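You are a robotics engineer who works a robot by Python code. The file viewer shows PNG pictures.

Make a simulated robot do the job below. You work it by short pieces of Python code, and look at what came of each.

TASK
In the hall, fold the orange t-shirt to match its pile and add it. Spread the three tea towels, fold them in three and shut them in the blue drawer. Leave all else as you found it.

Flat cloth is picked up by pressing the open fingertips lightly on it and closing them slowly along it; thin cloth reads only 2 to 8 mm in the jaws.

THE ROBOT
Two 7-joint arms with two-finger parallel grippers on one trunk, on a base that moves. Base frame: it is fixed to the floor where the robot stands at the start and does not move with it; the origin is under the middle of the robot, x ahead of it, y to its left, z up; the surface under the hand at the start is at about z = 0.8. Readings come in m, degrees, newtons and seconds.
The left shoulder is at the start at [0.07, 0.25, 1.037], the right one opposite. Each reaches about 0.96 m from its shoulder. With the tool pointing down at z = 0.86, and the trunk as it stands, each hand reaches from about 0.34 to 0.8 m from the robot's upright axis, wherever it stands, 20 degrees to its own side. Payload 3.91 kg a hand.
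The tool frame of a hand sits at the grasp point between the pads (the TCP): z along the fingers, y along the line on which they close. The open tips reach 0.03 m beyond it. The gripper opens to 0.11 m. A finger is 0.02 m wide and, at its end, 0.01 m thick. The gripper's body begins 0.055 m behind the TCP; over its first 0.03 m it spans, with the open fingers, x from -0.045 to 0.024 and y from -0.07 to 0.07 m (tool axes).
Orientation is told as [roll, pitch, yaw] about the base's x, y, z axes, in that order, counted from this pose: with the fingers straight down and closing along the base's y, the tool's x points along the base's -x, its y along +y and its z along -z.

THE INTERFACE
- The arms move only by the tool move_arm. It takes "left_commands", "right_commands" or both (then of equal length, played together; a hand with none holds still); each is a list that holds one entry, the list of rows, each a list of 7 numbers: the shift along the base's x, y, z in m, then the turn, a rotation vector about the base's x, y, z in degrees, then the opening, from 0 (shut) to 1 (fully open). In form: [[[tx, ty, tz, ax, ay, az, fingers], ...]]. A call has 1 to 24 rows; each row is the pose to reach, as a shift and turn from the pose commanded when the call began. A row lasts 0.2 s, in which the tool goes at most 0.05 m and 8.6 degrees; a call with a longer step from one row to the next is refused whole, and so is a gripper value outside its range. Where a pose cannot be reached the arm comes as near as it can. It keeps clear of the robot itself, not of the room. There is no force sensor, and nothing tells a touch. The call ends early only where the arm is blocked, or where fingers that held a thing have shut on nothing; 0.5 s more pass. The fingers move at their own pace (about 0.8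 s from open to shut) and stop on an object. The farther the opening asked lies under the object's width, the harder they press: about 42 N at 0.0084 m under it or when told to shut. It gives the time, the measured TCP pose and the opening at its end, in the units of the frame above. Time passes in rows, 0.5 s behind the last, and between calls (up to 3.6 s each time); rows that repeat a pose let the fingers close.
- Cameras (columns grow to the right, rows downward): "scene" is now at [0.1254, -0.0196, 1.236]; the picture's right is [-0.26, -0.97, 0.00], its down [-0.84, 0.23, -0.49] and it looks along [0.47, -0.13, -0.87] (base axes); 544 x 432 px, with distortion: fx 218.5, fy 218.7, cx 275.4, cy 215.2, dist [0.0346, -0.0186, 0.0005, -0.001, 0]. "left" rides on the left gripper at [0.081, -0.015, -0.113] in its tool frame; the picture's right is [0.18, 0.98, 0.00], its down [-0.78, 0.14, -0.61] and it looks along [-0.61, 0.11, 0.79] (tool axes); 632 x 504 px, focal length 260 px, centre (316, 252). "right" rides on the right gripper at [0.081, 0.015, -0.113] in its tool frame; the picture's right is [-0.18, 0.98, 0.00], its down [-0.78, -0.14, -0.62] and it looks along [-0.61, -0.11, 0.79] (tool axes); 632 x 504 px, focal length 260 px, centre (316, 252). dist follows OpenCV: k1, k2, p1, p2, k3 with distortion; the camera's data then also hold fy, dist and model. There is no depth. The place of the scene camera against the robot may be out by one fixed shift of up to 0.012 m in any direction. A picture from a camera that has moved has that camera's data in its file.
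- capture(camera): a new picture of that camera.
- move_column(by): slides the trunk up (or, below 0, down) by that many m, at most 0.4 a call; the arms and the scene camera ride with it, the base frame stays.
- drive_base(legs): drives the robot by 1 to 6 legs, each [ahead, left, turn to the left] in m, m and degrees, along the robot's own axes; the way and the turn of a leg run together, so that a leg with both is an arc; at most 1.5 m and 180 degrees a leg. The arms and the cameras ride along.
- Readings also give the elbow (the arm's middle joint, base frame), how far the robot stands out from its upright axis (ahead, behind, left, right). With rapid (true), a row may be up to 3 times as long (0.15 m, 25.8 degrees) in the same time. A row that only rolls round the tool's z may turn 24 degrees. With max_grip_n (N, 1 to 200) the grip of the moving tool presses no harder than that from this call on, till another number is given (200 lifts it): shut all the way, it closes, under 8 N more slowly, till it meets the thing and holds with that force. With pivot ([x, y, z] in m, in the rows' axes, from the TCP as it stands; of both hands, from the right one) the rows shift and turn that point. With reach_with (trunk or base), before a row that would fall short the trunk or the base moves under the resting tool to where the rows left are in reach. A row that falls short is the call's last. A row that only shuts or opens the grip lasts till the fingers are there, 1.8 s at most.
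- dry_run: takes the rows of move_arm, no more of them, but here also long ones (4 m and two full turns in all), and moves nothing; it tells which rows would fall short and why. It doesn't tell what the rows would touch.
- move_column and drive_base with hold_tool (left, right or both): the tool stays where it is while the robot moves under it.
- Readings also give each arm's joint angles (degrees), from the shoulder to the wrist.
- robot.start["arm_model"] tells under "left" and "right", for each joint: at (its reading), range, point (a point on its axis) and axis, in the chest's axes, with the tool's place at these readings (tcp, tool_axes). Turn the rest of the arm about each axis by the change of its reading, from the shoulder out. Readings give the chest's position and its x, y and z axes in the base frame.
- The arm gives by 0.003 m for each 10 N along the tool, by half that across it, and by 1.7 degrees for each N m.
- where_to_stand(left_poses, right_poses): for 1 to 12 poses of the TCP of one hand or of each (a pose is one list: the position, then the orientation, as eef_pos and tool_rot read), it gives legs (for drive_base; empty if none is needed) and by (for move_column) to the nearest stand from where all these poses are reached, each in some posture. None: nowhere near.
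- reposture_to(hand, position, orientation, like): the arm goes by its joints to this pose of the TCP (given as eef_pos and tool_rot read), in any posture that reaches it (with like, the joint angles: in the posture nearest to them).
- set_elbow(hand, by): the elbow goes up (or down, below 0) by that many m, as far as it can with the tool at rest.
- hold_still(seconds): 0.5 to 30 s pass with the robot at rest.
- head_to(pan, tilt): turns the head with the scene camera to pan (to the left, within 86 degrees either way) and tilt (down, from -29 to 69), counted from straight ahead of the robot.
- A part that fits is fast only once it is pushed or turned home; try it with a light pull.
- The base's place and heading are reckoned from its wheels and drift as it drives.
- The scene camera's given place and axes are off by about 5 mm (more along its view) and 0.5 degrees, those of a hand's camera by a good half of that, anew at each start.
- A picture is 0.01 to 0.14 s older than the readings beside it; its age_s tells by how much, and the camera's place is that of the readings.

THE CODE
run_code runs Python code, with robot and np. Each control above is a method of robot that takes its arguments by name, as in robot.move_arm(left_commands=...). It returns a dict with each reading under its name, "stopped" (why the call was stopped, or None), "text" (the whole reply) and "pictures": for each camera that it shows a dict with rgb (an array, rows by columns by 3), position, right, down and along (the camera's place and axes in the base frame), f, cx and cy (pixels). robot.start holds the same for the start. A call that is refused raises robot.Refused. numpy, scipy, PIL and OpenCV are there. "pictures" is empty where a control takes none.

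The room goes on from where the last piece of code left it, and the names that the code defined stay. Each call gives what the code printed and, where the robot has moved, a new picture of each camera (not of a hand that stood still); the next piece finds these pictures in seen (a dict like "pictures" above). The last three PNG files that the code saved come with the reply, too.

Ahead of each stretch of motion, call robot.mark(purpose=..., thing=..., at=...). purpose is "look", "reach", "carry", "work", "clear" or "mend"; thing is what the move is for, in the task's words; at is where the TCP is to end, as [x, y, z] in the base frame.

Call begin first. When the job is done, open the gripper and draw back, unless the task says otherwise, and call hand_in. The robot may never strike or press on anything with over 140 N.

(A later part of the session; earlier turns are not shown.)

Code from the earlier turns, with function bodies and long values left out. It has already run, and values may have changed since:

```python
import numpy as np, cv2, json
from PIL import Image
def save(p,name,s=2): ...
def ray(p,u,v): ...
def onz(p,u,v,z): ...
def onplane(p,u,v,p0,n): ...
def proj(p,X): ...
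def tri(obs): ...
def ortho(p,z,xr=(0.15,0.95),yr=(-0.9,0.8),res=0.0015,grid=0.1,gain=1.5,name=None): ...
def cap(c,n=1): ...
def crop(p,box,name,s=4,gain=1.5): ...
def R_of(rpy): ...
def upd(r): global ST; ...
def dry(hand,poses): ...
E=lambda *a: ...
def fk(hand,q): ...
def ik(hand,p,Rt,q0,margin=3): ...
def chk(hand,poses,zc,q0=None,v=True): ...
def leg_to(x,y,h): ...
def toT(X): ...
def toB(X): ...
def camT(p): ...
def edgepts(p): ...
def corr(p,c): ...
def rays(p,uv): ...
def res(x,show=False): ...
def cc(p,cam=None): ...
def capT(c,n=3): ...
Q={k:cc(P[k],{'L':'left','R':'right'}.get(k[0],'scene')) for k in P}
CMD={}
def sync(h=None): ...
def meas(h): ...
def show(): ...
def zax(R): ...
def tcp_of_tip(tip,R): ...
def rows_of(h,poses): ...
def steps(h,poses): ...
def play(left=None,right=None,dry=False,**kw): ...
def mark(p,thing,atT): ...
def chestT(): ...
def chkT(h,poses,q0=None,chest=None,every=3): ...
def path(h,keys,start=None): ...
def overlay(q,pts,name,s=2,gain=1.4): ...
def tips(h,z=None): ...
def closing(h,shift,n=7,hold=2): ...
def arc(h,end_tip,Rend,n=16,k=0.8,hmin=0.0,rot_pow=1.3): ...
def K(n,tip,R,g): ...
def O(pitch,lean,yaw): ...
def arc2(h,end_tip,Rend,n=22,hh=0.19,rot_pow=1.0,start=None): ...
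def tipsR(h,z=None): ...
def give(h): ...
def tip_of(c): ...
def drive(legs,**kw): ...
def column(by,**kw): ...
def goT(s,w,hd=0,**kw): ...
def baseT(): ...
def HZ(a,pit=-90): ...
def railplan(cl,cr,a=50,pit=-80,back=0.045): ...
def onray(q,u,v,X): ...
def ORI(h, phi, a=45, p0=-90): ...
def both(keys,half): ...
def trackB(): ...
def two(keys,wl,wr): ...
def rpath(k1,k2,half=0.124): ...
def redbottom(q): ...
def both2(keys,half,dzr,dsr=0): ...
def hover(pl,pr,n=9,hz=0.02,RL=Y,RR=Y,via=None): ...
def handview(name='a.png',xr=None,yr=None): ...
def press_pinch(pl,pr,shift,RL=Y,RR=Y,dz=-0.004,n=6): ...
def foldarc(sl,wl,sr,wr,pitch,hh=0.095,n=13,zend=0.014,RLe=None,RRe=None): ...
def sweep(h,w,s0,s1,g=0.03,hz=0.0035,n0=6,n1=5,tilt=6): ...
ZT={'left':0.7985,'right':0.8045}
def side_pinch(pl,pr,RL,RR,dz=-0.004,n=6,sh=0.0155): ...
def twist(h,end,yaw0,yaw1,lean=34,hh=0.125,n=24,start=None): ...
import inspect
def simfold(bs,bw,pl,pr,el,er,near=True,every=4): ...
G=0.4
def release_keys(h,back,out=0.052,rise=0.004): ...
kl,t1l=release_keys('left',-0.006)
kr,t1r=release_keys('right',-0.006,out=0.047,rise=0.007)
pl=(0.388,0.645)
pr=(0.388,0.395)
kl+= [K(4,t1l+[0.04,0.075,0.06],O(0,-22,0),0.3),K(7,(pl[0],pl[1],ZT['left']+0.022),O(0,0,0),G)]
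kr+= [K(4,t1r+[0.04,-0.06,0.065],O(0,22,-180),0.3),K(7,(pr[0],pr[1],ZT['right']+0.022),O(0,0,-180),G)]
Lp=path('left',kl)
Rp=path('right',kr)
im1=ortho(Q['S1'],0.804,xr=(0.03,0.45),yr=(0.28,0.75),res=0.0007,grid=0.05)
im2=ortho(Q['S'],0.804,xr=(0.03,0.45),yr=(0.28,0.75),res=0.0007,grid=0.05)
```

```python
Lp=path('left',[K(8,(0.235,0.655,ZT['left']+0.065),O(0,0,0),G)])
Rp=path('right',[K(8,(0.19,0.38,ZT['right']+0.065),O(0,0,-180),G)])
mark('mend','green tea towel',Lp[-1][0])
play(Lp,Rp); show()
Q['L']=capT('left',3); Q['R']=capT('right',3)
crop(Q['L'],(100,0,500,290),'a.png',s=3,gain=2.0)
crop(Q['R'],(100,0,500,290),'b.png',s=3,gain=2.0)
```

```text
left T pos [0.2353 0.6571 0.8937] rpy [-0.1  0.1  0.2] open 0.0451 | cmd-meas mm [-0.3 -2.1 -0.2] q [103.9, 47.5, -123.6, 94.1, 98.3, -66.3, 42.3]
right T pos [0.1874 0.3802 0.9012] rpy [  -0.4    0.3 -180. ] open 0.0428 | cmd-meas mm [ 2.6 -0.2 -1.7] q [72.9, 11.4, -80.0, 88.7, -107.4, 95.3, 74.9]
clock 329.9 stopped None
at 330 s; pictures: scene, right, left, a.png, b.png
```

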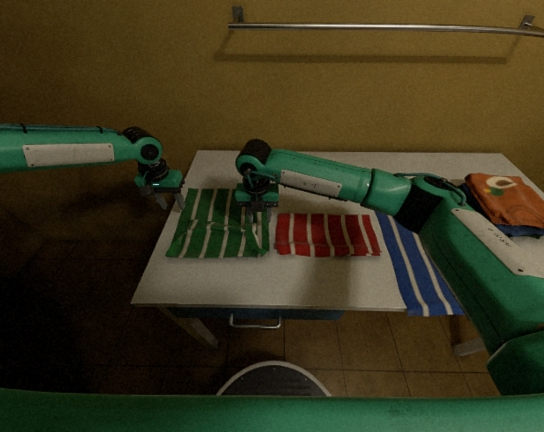

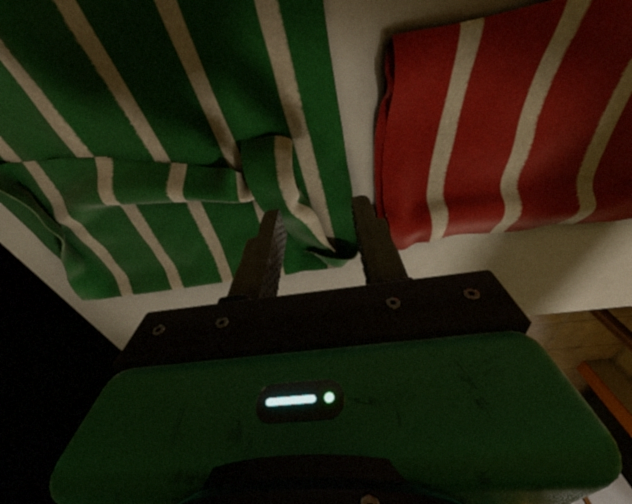

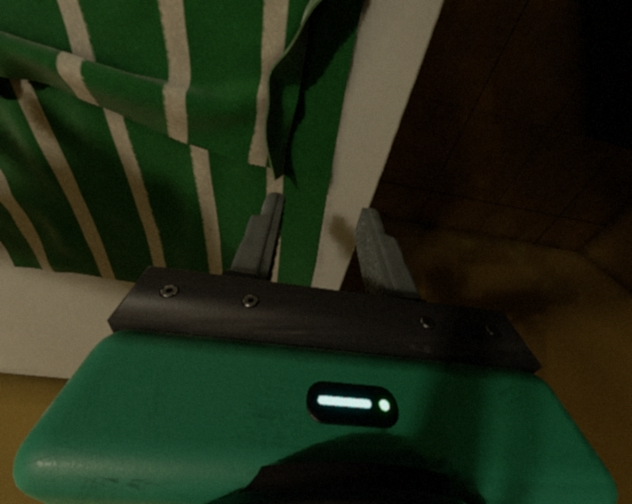

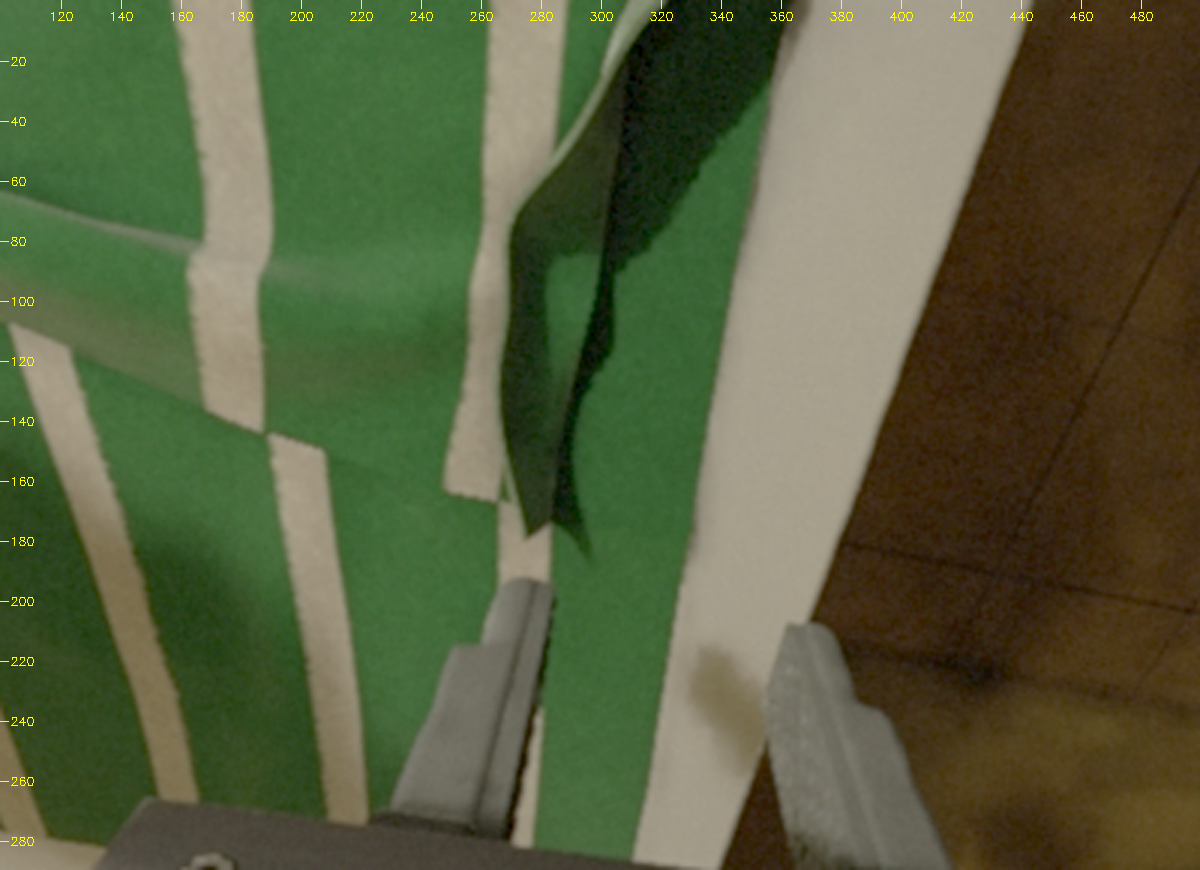

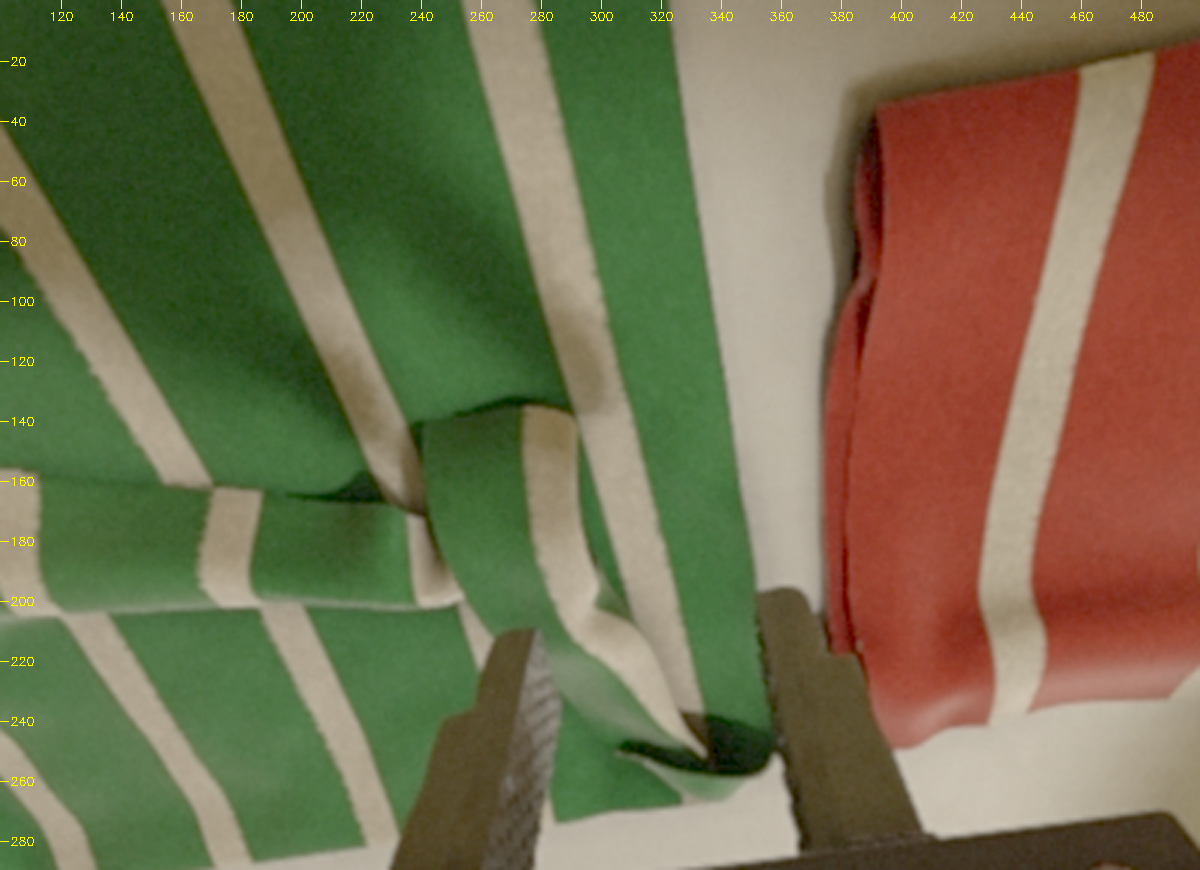

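```python
def T3(a,ua,b,ub):
    r=tri([Q[a],Q[b]],[ua,ub]) if len(inspect.signature(tri).parameters)==2 else tri(Q[a],ua,Q[b],ub)
    return r
Q['S']=capT('scene',6)
crop(Q['S'],(155,195,285,270),'a.png',s=9,gain=2.0)
im1=ortho(Q['L'],0.803,xr=(0.1,0.3),yr=(0.5,0.7),res=0.0003,grid=0.02,gain=2.0)
im2=ortho(Q['R'],0.81,xr=(0.1,0.3),yr=(0.32,0.52),res=0.0003,grid=0.02,gain=2.0)
Image.fromarray(np.hstack([im1[:666,:666],im2[:666,:666]])).save('b.png')
```

```text
at 330 s; pictures: a.png, b.png
```

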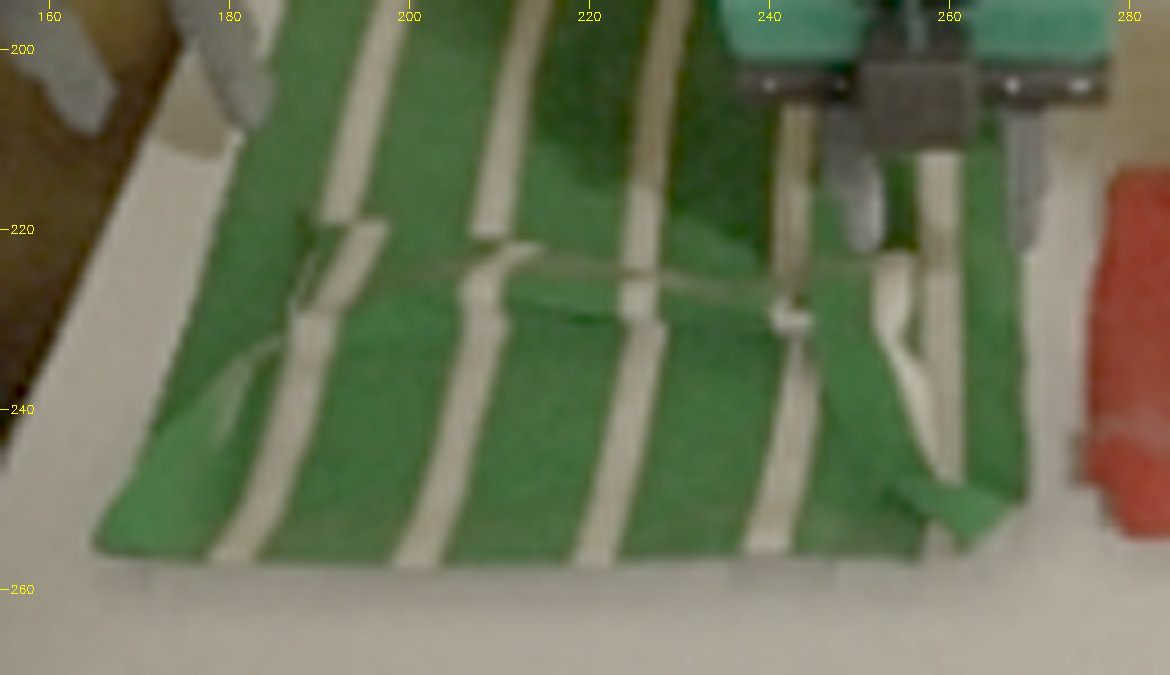

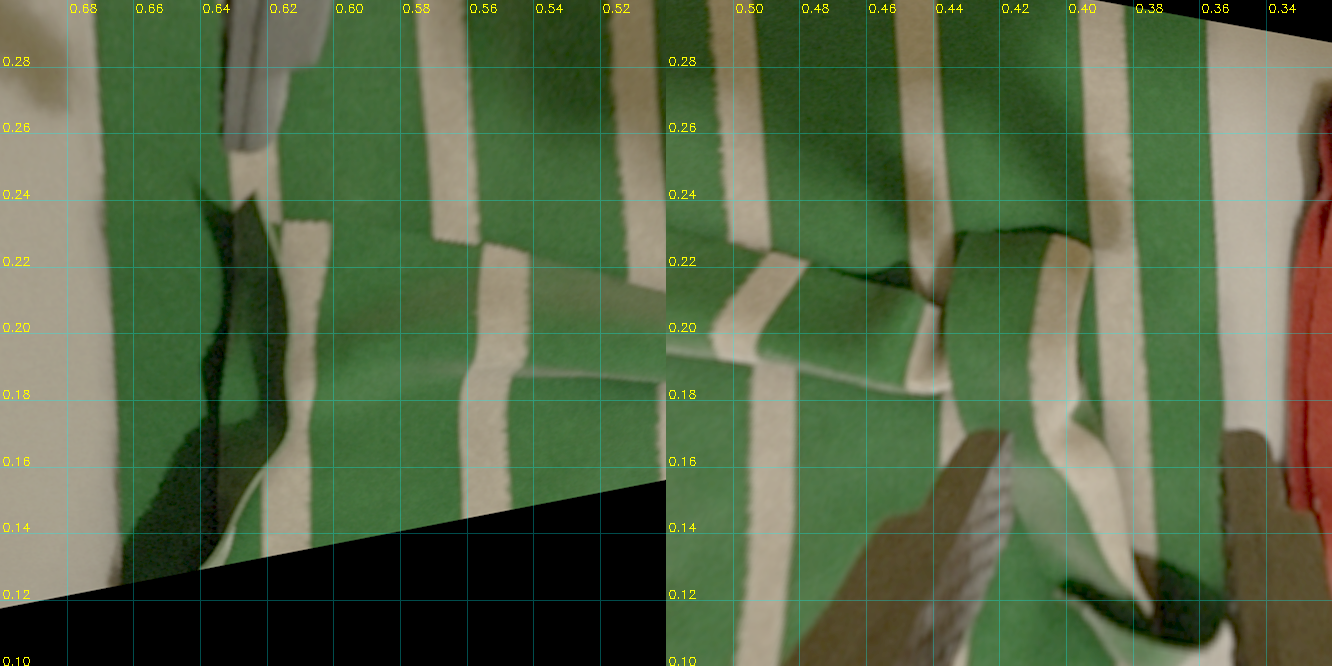

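```python
for nm,obs in [('pleat str2',[(Q['R'],245,200),(Q['S'],242.5,230)]),
 ('pleat str3',[(Q['R'],175,201),(Q['S'],225.5,229)]),
 ('dogear stripe end',[(Q['R'],283,136),(Q['S'],254,223.3)]),
 ('dogear stripe kink',[(Q['R'],292,204),(Q['S'],254,233)]),
 ('left corner',[(Q['L'],276,178),(Q['S'],189,216)]),
 ('left edge str1',[(Q['L'],257,165),(Q['S'],195,219.3)]),
 ('left edge str2',[(Q['L'],178,143),(Q['S'],211.5,221.7)]),
 ('edge str3 LR',[(Q['L'],88,102),(Q['R'],179,163)]),
 ]:
    X,e=tri(obs); print(nm,X.round(4),np.round(e,4))
```

```text
pleat str2 [0.185  0.442  0.8129] [0.0003 0.0003]
pleat str3 [0.1927 0.5009 0.8093] [0.0018 0.0018]
dogear stripe end [0.2251 0.4046 0.7967] [0.0044 0.0044]
dogear stripe kink [0.1741 0.404  0.8119] [0.0003 0.0003]
left corner [0.2337 0.6256 0.8231] [0.001 0.001]
left edge str1 [0.2318 0.609  0.8086] [0.0006 0.0006]
left edge str2 [0.2247 0.5511 0.8076] [0.0014 0.0014]
edge str3 LR [0.2162 0.4883 0.7985] [0.0042 0.0042]
at 330 s; pictures: none, as the robot has not moved
```

```python
zl=ZT['left']; zr=ZT['right']; RL=O(0,-20,0); RR=O(0,0,-180)
Lp=path('left',[K(4,(0.195,0.592,zl+0.045),RL,0),K(3,(0.193,0.590,zl+0.009),RL,0),K(6,(0.222,0.648,zl+0.0075),RL,0),K(2,(0.222,0.649,zl+0.003),RL,0)])
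Rp=path('right',[K(7,(0.215,0.42,zr+0.055),RR,0),K(4,(0.226,0.456,zr+0.03),RR,0),K(4,(0.226,0.456,zr+0.001),RR,0)])
Rp+=path('right',[K(8,(0.222,0.385,zr+0.002),RR,0),K(3,(0.222,0.357,zr+0.008),RR,0),K(3,(0.21,0.352,zr+0.05),RR,0)],start=Rp[-1])
r=play(Lp,Rp,dry=True)
if 'every row is in reach' in r['text']:
    mark('mend','green tea towel',Rp[-1][0])
    play(Lp,Rp); show()
    Q['L']=capT('left',2); Q['R']=capT('right',2); Q['S']=capT('scene',5)
    crop(Q['L'],(50,0,450,290),'a.png',s=3,gain=2.0)
    crop(Q['R'],(50,50,450,340),'b.png',s=3,gain=2.0)
    crop(Q['S'],(155,195,285,270),'c.png',s=9,gain=2.0)
```

```text
left 29 rows, max step [0.022 5.   ]
right 29 rows, max step [0.019 0.   ]
every row is in reach
left T pos [0.2222 0.6613 0.8294] rpy [-19.7   0.3   0.3] open 0.0 | cmd-meas mm [-0.2 -2.   0.3] q [90.9, 54.6, -116.3, 90.3, 110.1, -54.4, 25.6]
right T pos [0.2077 0.3526 0.8861] rpy [  -0.3    0.1 -179.9] open 0.0 | cmd-meas mm [ 2.3 -0.6 -1.6] q [72.7, 14.2, -81.1, 87.0, -107.2, 93.0, 70.9]
clock 336.6 stopped None
at 337 s; pictures: scene, right, left, a.png, b.png, c.png
```

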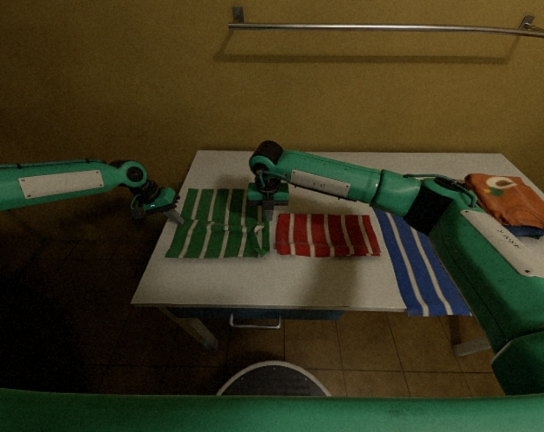

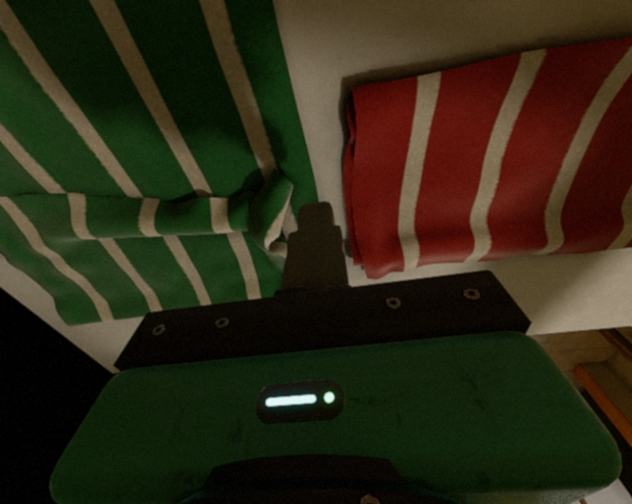

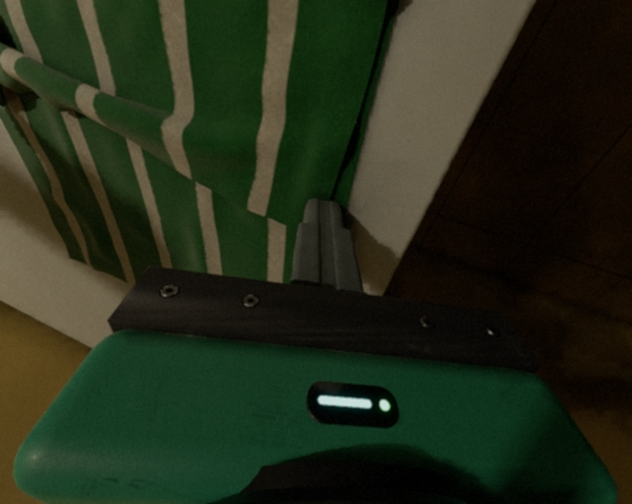

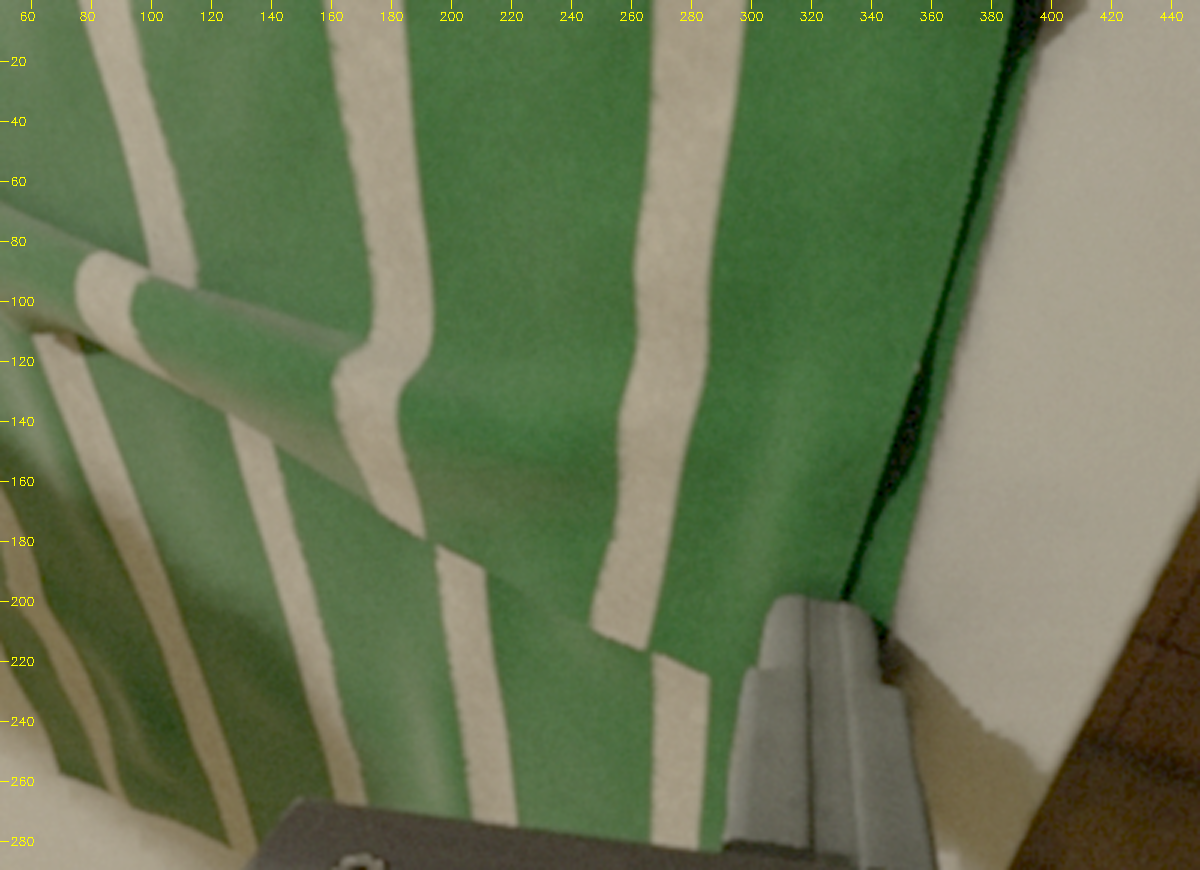

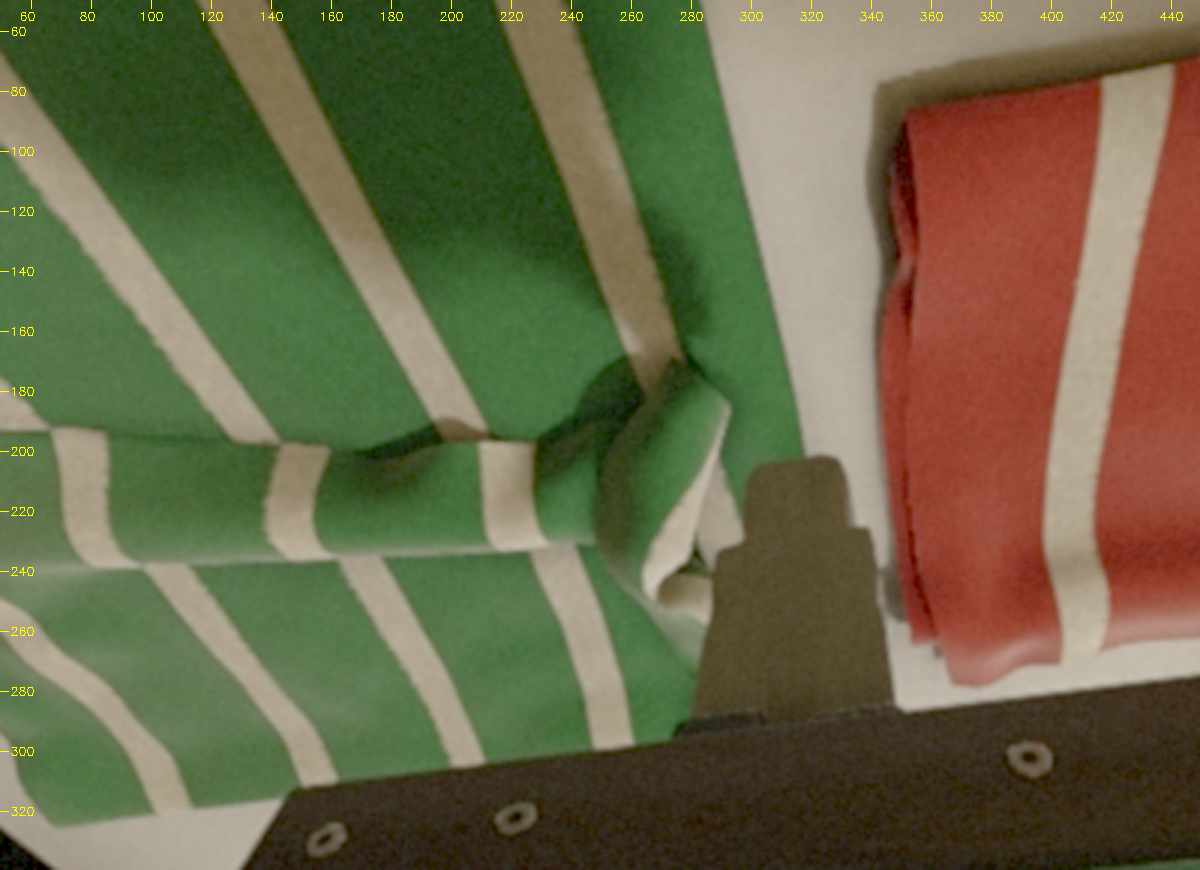

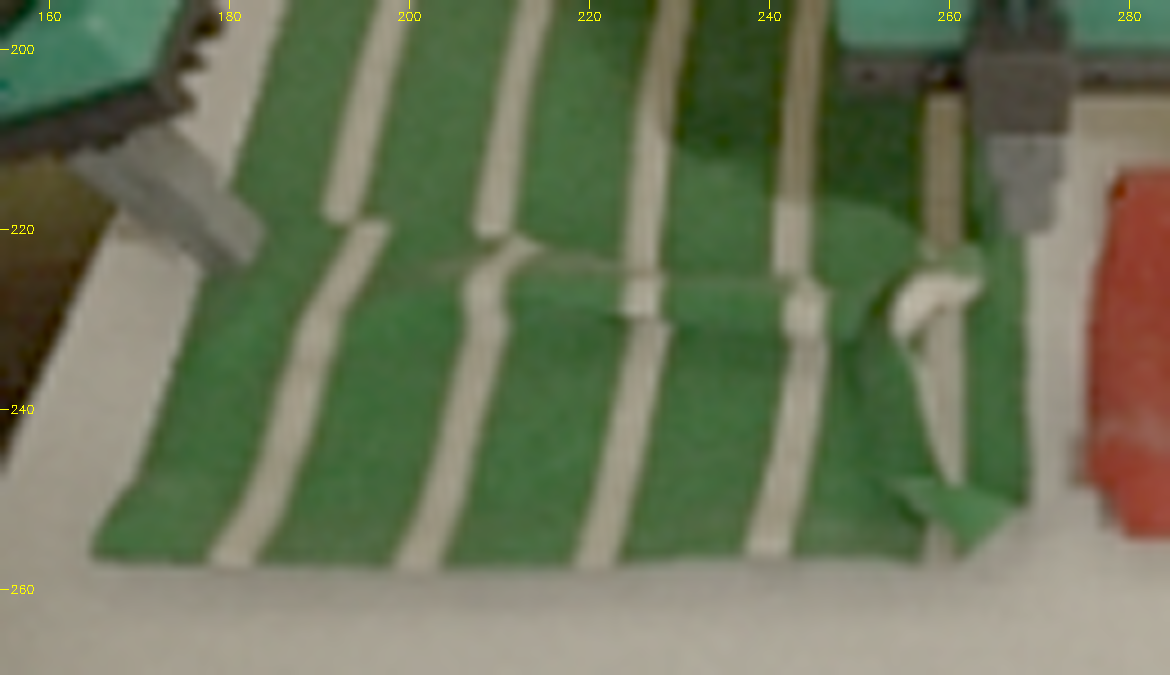

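```python
Lp=path('left',[K(3,(0.222,0.649,zl+0.001),RL,0)])
Rp=path('right',[K(5,(0.155,0.445,zr+0.035),RR,0),K(3,(0.152,0.45,zr+0.003),RR,0),K(6,(0.155,0.385,zr+0.003),RR,0),K(3,(0.175,0.367,zr+0.003),RR,0),K(6,(0.245,0.366,zr+0.003),RR,0),K(3,(0.25,0.385,zr+0.045),RR,0)])
r=play(Lp,Rp,dry=True)
if 'every row is in reach' in r['text']:
    mark('mend','green tea towel',Rp[-1][0])
    play(Lp,Rp); show()
    Q['L']=capT('left',2); Q['R']=capT('right',2); Q['S']=capT('scene',5)
    crop(Q['R'],(50,50,450,340),'b.png',s=3,gain=2.0)
    crop(Q['S'],(155,195,285,270),'c.png',s=9,gain=2.0)
```

```text
left 26 rows, max step [0.001 0.   ]
right 26 rows, max step [0.029 0.   ]
every row is in reach
left T pos [0.2221 0.6618 0.8281] rpy [-19.7   0.3   0.3] open 0.0 | cmd-meas mm [-0.1 -2.6 -0.4] q [90.8, 54.6, -116.3, 90.2, 110.1, -54.3, 25.6]
right T pos [0.2476 0.3854 0.8809] rpy [  -0.3    0.1 -179.9] open 0.0 | cmd-meas mm [ 2.4 -0.4 -1.4] q [74.2, 7.5, -81.8, 74.6, -106.8, 91.0, 65.7]
clock 342.9 stopped None
at 343 s; pictures: scene, right, b.png, c.png
```

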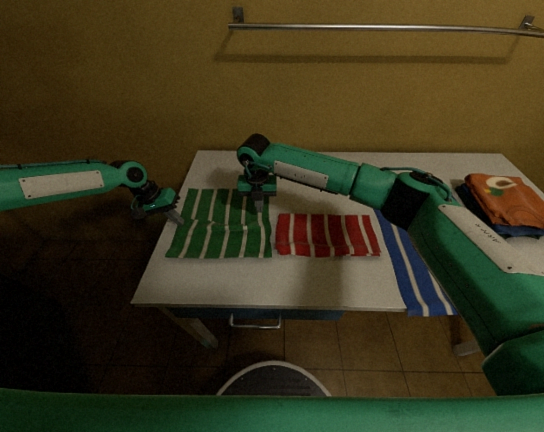

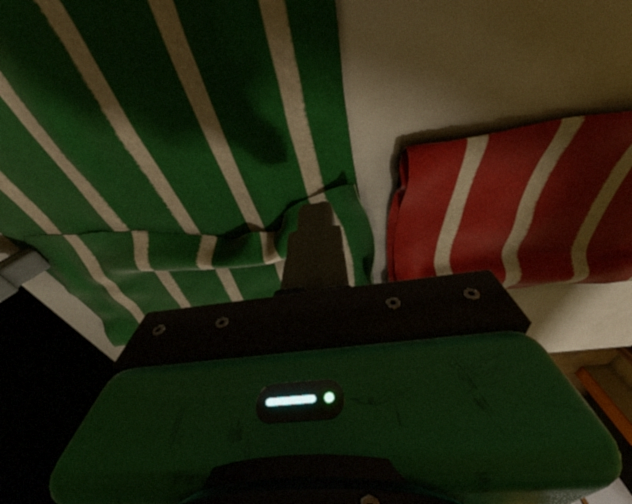

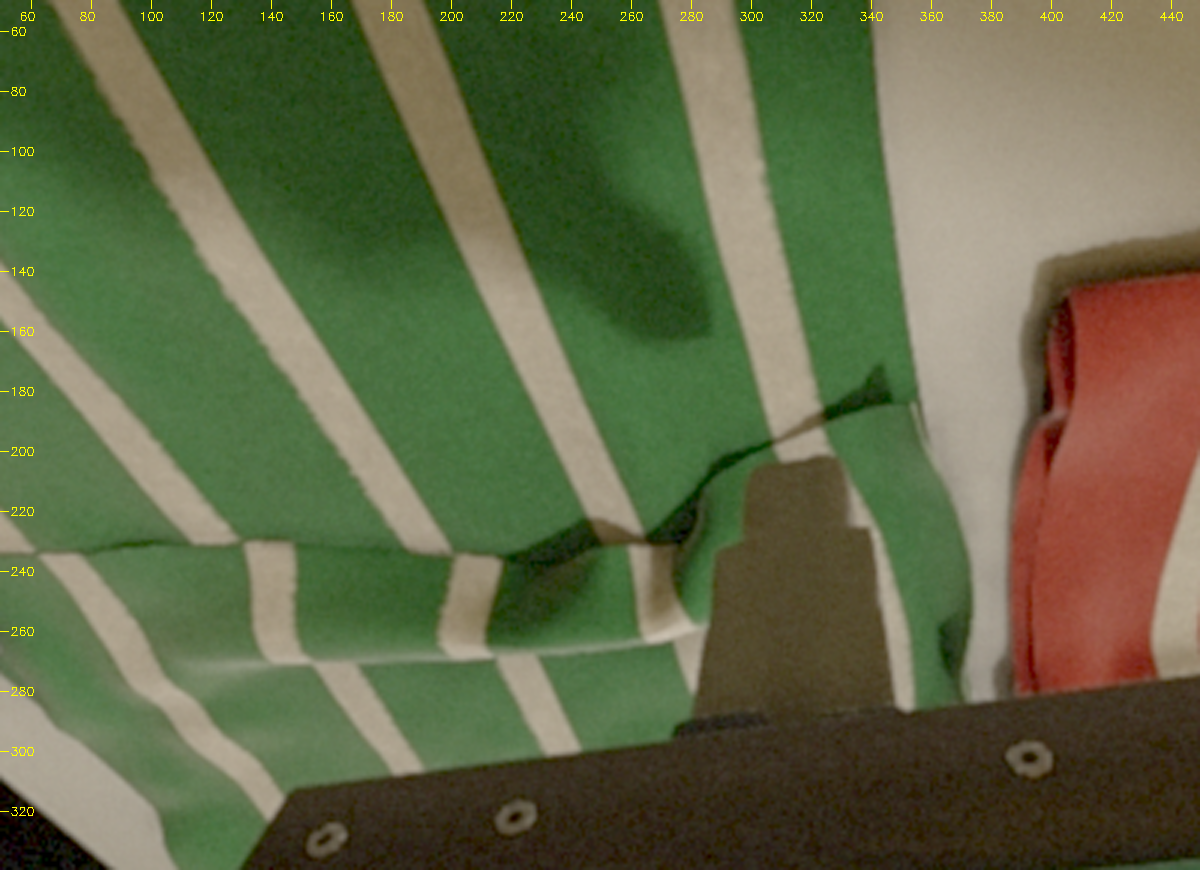

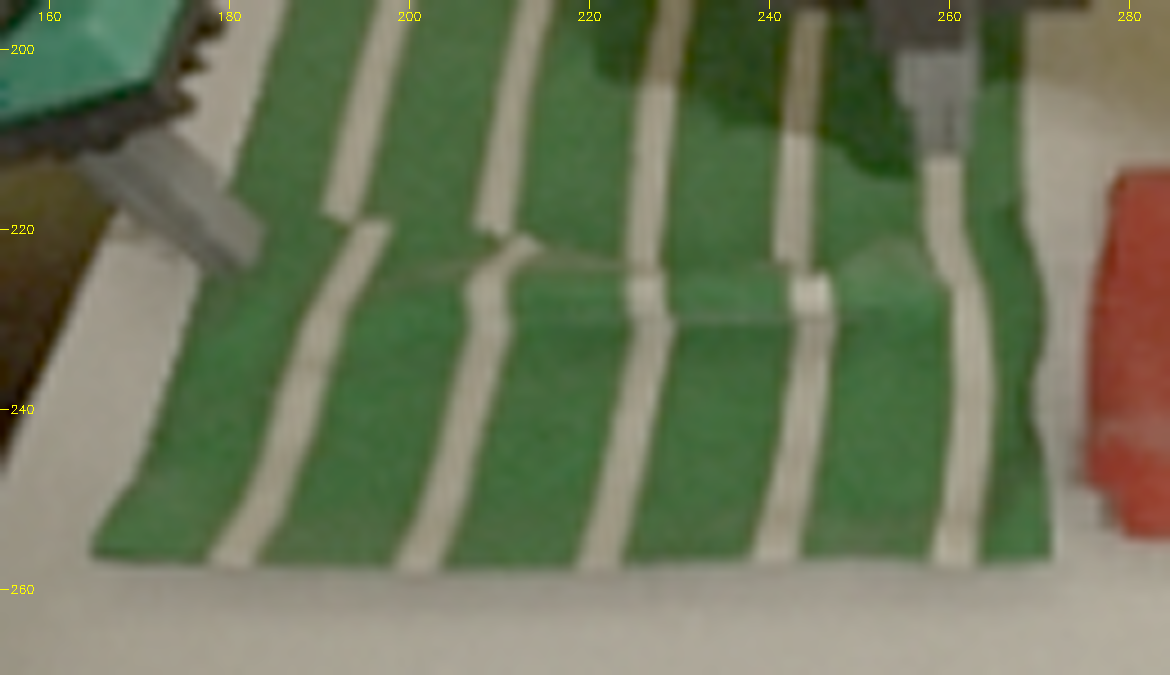

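```python
pl=(0.378,0.647); pr=(0.386,0.385)
Rp=path('right',[K(5,(0.16,0.475,zr+0.035),RR,G),K(3,(0.155,0.485,zr+0.004),RR,G),K(7,(0.245,0.485,zr+0.0035),RR,G),K(3,(0.285,0.46,zr+0.035),RR,G),K(5,(pr[0],pr[1],zr+0.02),RR,G)])
Lp=[tuple(CMD['left'])]*14
Lp+=path('left',[K(3,(0.235,0.65,zl+0.03),O(0,-14,0),0.1),K(6,(pl[0],pl[1],zl+0.02),O(0,0,0),G)])
r=play(Lp,Rp,dry=True)
if 'every row is in reach' in r['text']:
    mark('mend','green tea towel',Rp[14][0])
    play(Lp,Rp); show(); handview()
    Q['S']=capT('scene',5)
    crop(Q['S'],(155,175,285,270),'c.png',s=9,gain=2.0)
    ortho(Q['S'],0.803,xr=(0.03,0.45),yr=(0.28,0.75),res=0.0006,grid=0.05,name='b.png')
```

```text
left 23 rows, max step [0.031 2.333]
right 23 rows, max step [0.034 0.   ]
every row is in reach
left T pos [0.3782 0.6488 0.8485] rpy [-0.3  0.3 -0.2] open 0.044 | cmd-meas mm [-0.2 -1.8  0. ] q [91.6, 28.9, -118.6, 55.3, 108.1, -68.3, 22.4]
right T pos [0.3828 0.3841 0.8554] rpy [  -0.5    0.2 -180. ] open 0.0442 | cmd-meas mm [ 3.2  0.9 -0.9] q [77.6, -10.6, -80.7, 25.9, -105.5, 83.3, 36.3]
clock 348.7 stopped None
at 349 s; pictures: scene, right, left, a.png, c.png, b.png
```

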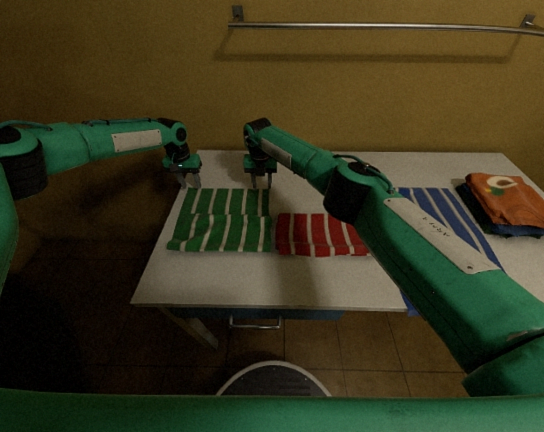

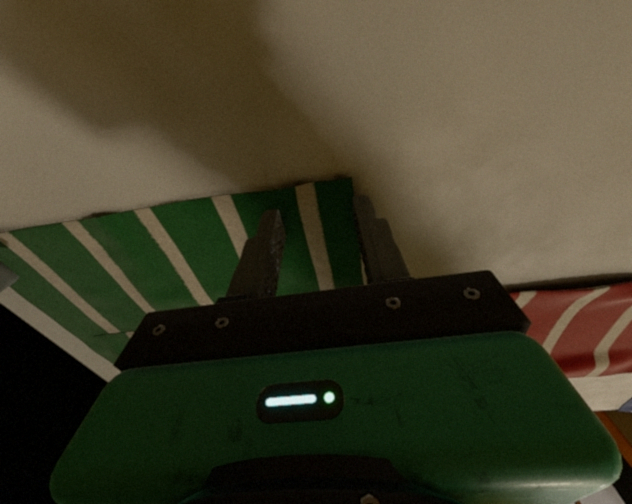

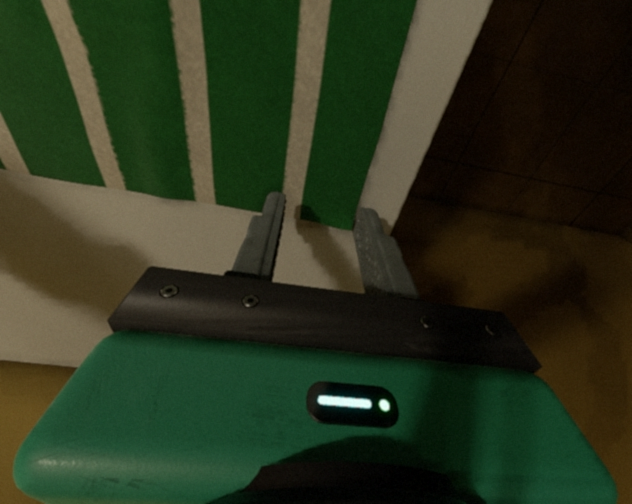

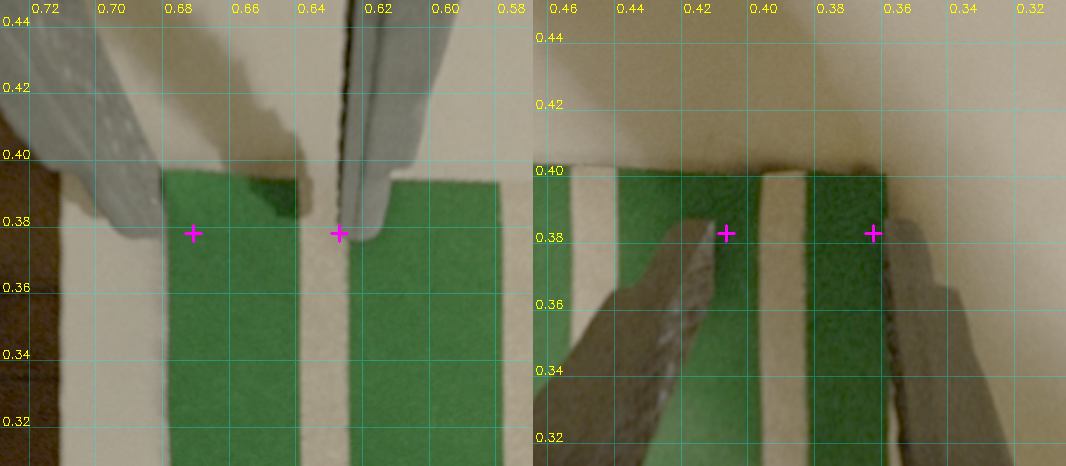

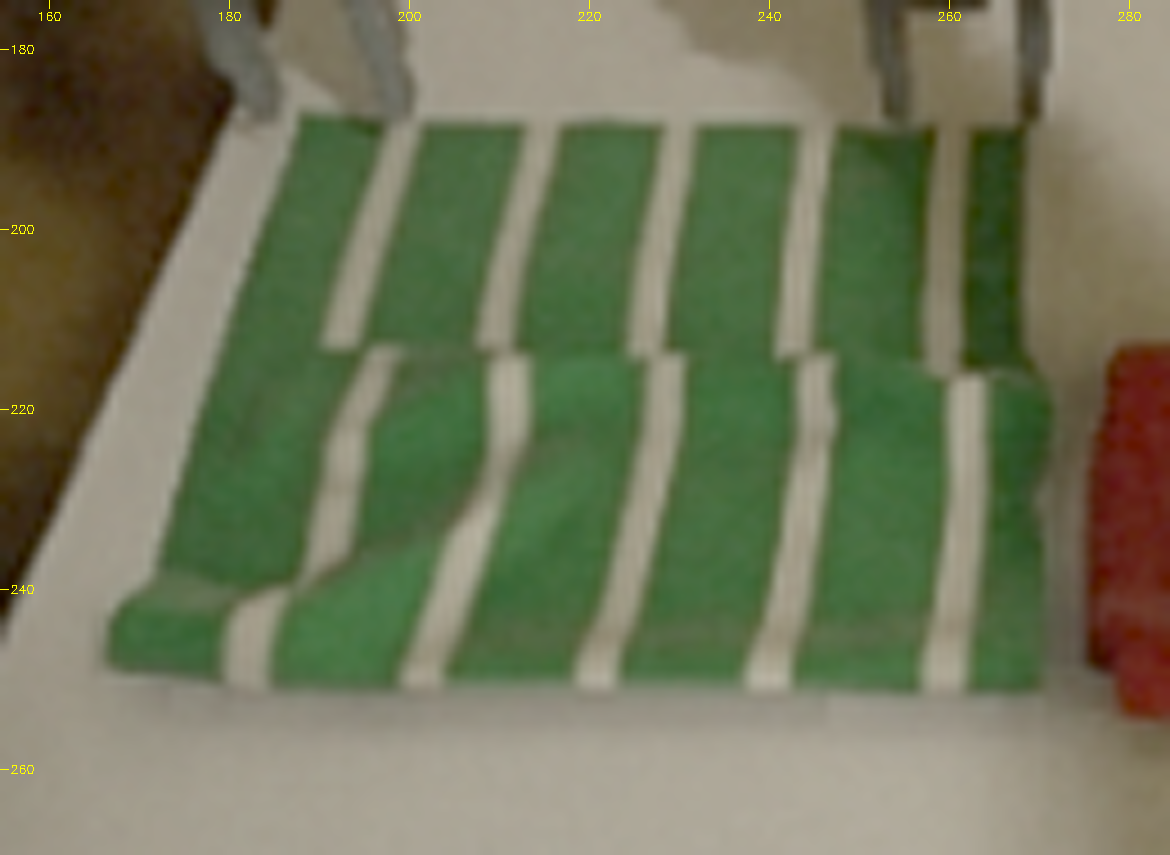

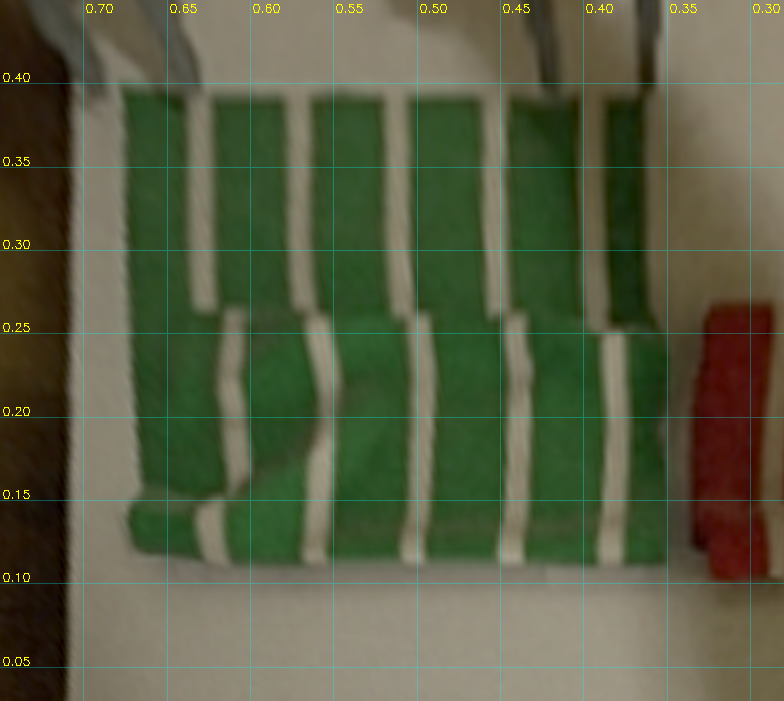

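```python
pl=(0.380,0.647); pr=(0.388,0.388)
mark('reach','green tea towel',[pl[0],pl[1],0.826])
side_pinch(pl,pr,O(0,0,0),O(0,0,-180),dz=-0.004,n=7,sh=0.021)
print(tip_of(CMD['left']),tip_of(CMD['right']))
```

```text
give {'left': 2.6000000000000467, 'right': 2.100000000000102}
!! clock: 352.0
left_eef_pos: [0.5288, 0.5493, 0.8268]
left_tool_rot: [0.1, -0.1, 9.2]
left_opening: 0.023
left_joint angles: [89.0, 27.2, -118.1, 53.0, 107.1, -66.8, 22.8]
left_elbow: [0.1869, 0.608, 1.16]
right_eef_pos: [0.5715, 0.3063, 0.8324]
right_tool_rot: [-0.4, 0.1, -170.8]
right_opening: 0.0242
right_joint angles: [74.9, -21.4, -37.7, 6.9, -148.3, 81.4, 25.5]
right_elbow: [0.2628, 0.104, 1.0951]
right hand out of reach, approached as far as the arm can: row 3 (row 3: joint 2, 5 at its end (1 is at the shoulder); short by 0.004 m and 0.0 degrees)
left joints allow a turn about the tool's z of: [190.0, -150.0]
right joints allow a turn about the tool's z of: [140.0, -200.0]
trunk travel left (down, up): [-0.611, 0.329]
robot x, y, heading: [-0.1755, 0.1298, 8.9]
stands out: [0.87, 0.29, 0.5, 0.33]
chest position: [-0.1717, 0.1309, 1.175]
chest axes: [[0.9877, 0.1563, -0.0039], [-0.1563, 0.9877, -0.0014], [0.0037, 0.002, 1.0]]
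head pan, tilt: [0.1, 50.0]
left T pos [0.3803 0.6413 0.8268] rpy [ 0.1 -0.1  0.2] open 0.023 | cmd-meas mm [0. 0. 0.] q [89.0, 27.2, -118.1, 53.0, 107.1, -66.8, 22.8]
right T pos [0.3845 0.3946 0.8324] rpy [  -0.4    0.1 -179.8] open 0.0242 | cmd-meas mm [0. 0. 0.] q [74.9, -21.4, -37.7, 6.9, -148.3, 81.4, 25.5]
clock 352.0 stopped None
[0.3804 0.6414 0.7968] [0.3846 0.3948 0.8024]
at 352 s; pictures: scene, right, left
```

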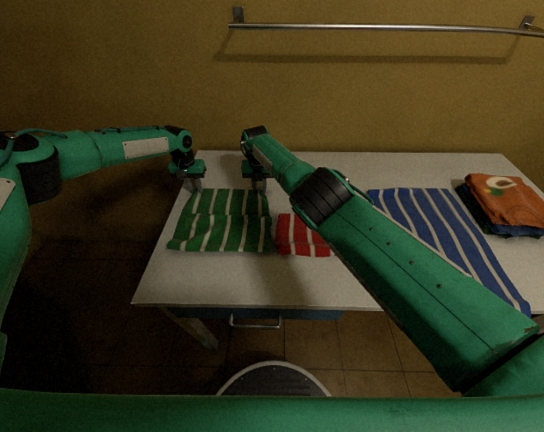

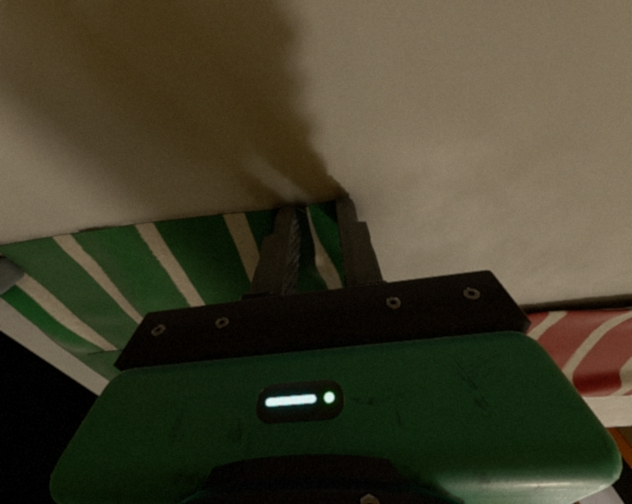

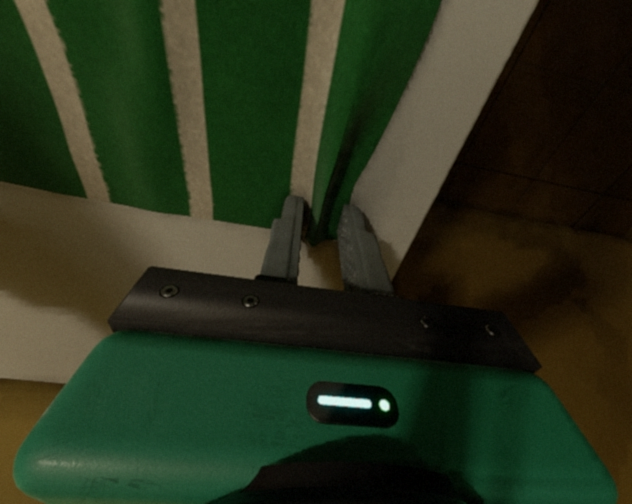

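```python
print(CMD['left'][2],CMD['right'][2])
CMD['left'][2]=0.023/0.11; CMD['right'][2]=0.024/0.11
Lp=closing('left',[-0.002,-0.010,0],n=4,hold=1); Rp=closing('right',[-0.008,0.009,0],n=4,hold=1)
r=play(Lp,Rp,dry=True)
if 'every row is in reach' in r['text']:
    play(Lp,Rp); show()
    print(tip_of(CMD['left']),tip_of(CMD['right']))
```

```text
0.0 0.0
left 5 rows, max step [0.003 0.   ]
right 5 rows, max step [0.003 0.   ]
every row is in reach
left T pos [0.3791 0.6309 0.8266] rpy [-0.1  0.   0.2] open 0.0023 | cmd-meas mm [-0.8  0.4  0.2] q [89.0, 26.8, -117.8, 53.7, 106.9, -66.8, 23.9]
right T pos [0.3757 0.4024 0.8327] rpy [  -0.4    0.4 -179.9] open 0.0022 | cmd-meas mm [ 0.8  1.2 -0.3] q [70.0, -18.1, -41.8, 19.7, -146.8, 86.6, 30.3]
clock 353.2 stopped None
[0.3784 0.6314 0.7968] [0.3766 0.4038 0.8024]
at 353 s; pictures: scene, right, left
```

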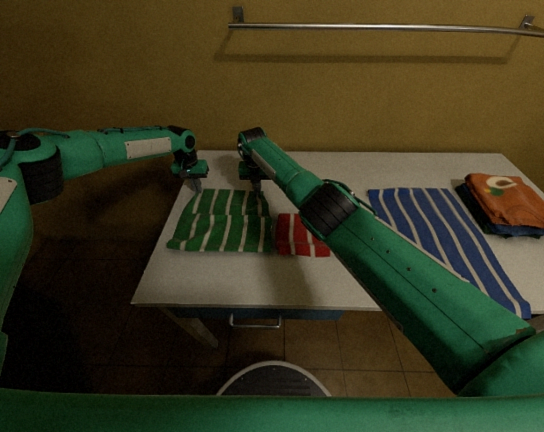

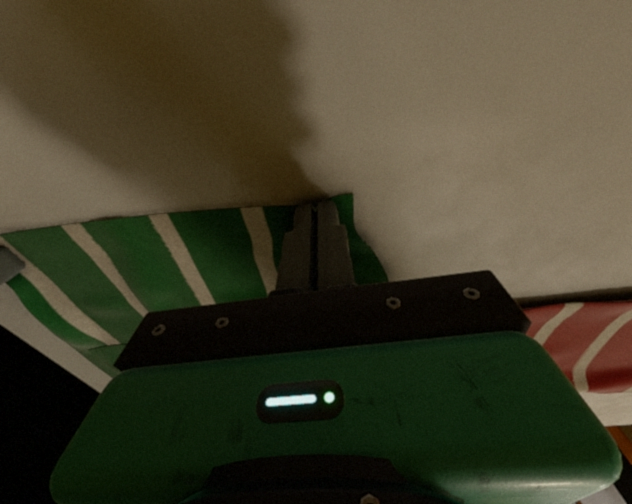

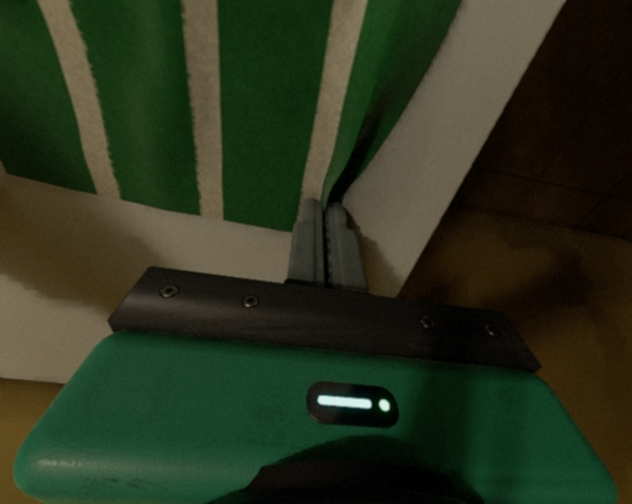

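```python
Lp=twist('left',[0.136,0.623,ZT['left']+0.027],0,-180,hh=0.10)
Rp=twist('right',[0.140,0.396,ZT['right']+0.026],-180,0,hh=0.10)
r=play(Lp,Rp,dry=True)
chkT('left',Lp,every=6); chkT('right',Rp,every=6)
if 'every row is in reach' in r['text']:
    mark('work','green tea towel',Lp[-1][0])
    play(Lp,Rp); show()
    Q['L']=capT('left',2); Q['R']=capT('right',2); Q['S']=capT('scene',5)
    crop(Q['S'],(155,175,285,270),'c.png',s=9,gain=2.0)
    ortho(Q['S'],0.808,xr=(0.03,0.35),yr=(0.28,0.75),res=0.0006,grid=0.05,name='b.png')
```

```text
left 24 rows, max step [0.016 8.532]
right 24 rows, max step [0.016 8.294]
left hand would fall short: row 24 (row 24: joint 3, 7 at its end (1 is at the shoulder); short by 0.002 m and 10.0 degrees; another posture of the arm reaches the last pose; with reach_with the robot looks for a place from which the rows are in reach)
left 0 [0.37 0.63 0.84] err 0.0 0.0 [  89.   29. -116.   55.  108.  -67.   15.] elb [0.05 0.77 1.16]
left 6 [0.32 0.64 0.9 ] err 0.0 0.0 [  89.   45. -103.   72.  116.  -67.  -33.] elb [-0.01  0.86  1.16]
left 12 [0.25 0.64 0.94] err 0.0 0.0 [ 85.  58. -95.  88. 119. -66. -76.] elb [-0.08  0.91  1.15]
left 18 [0.18 0.64 0.9 ] err 0.0 0.0 [  78.   65.  -93.  100.  114.  -60. -118.] elb [-0.13  0.94  1.13]
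left 23 [0.14 0.64 0.85] err 0.0 0.0 [  71.   68.  -92.  105.  110.  -55. -156.] elb [-0.15  0.95  1.12]
right 0 [0.37 0.4  0.84] err 0.0 0.0 [  68.  -15.  -41.   26. -145.   89.   24.] elb [0.05 0.21 1.04]
right 6 [0.32 0.39 0.91] err 0.0 0.0 [  56.   -2.  -38.   64. -129.   96.  -11.] elb [0.03 0.11 0.97]
right 12 [0.25 0.38 0.94] err 0.0 0.0 [  50.    7.  -39.   85. -119.   94.  -46.] elb [0.   0.05 0.93]
right 18 [0.18 0.38 0.9 ] err 0.0 0.0 [  45.   14.  -47.   98. -117.   88.  -83.] elb [-0.03  0.01  0.91]
right 23 [0.14 0.38 0.86] err 0.0 0.0 [  42.   19.  -54.  102. -117.   80. -118.] elb [-0.05 -0.03  0.9 ]
at 353 s; pictures: scene
```

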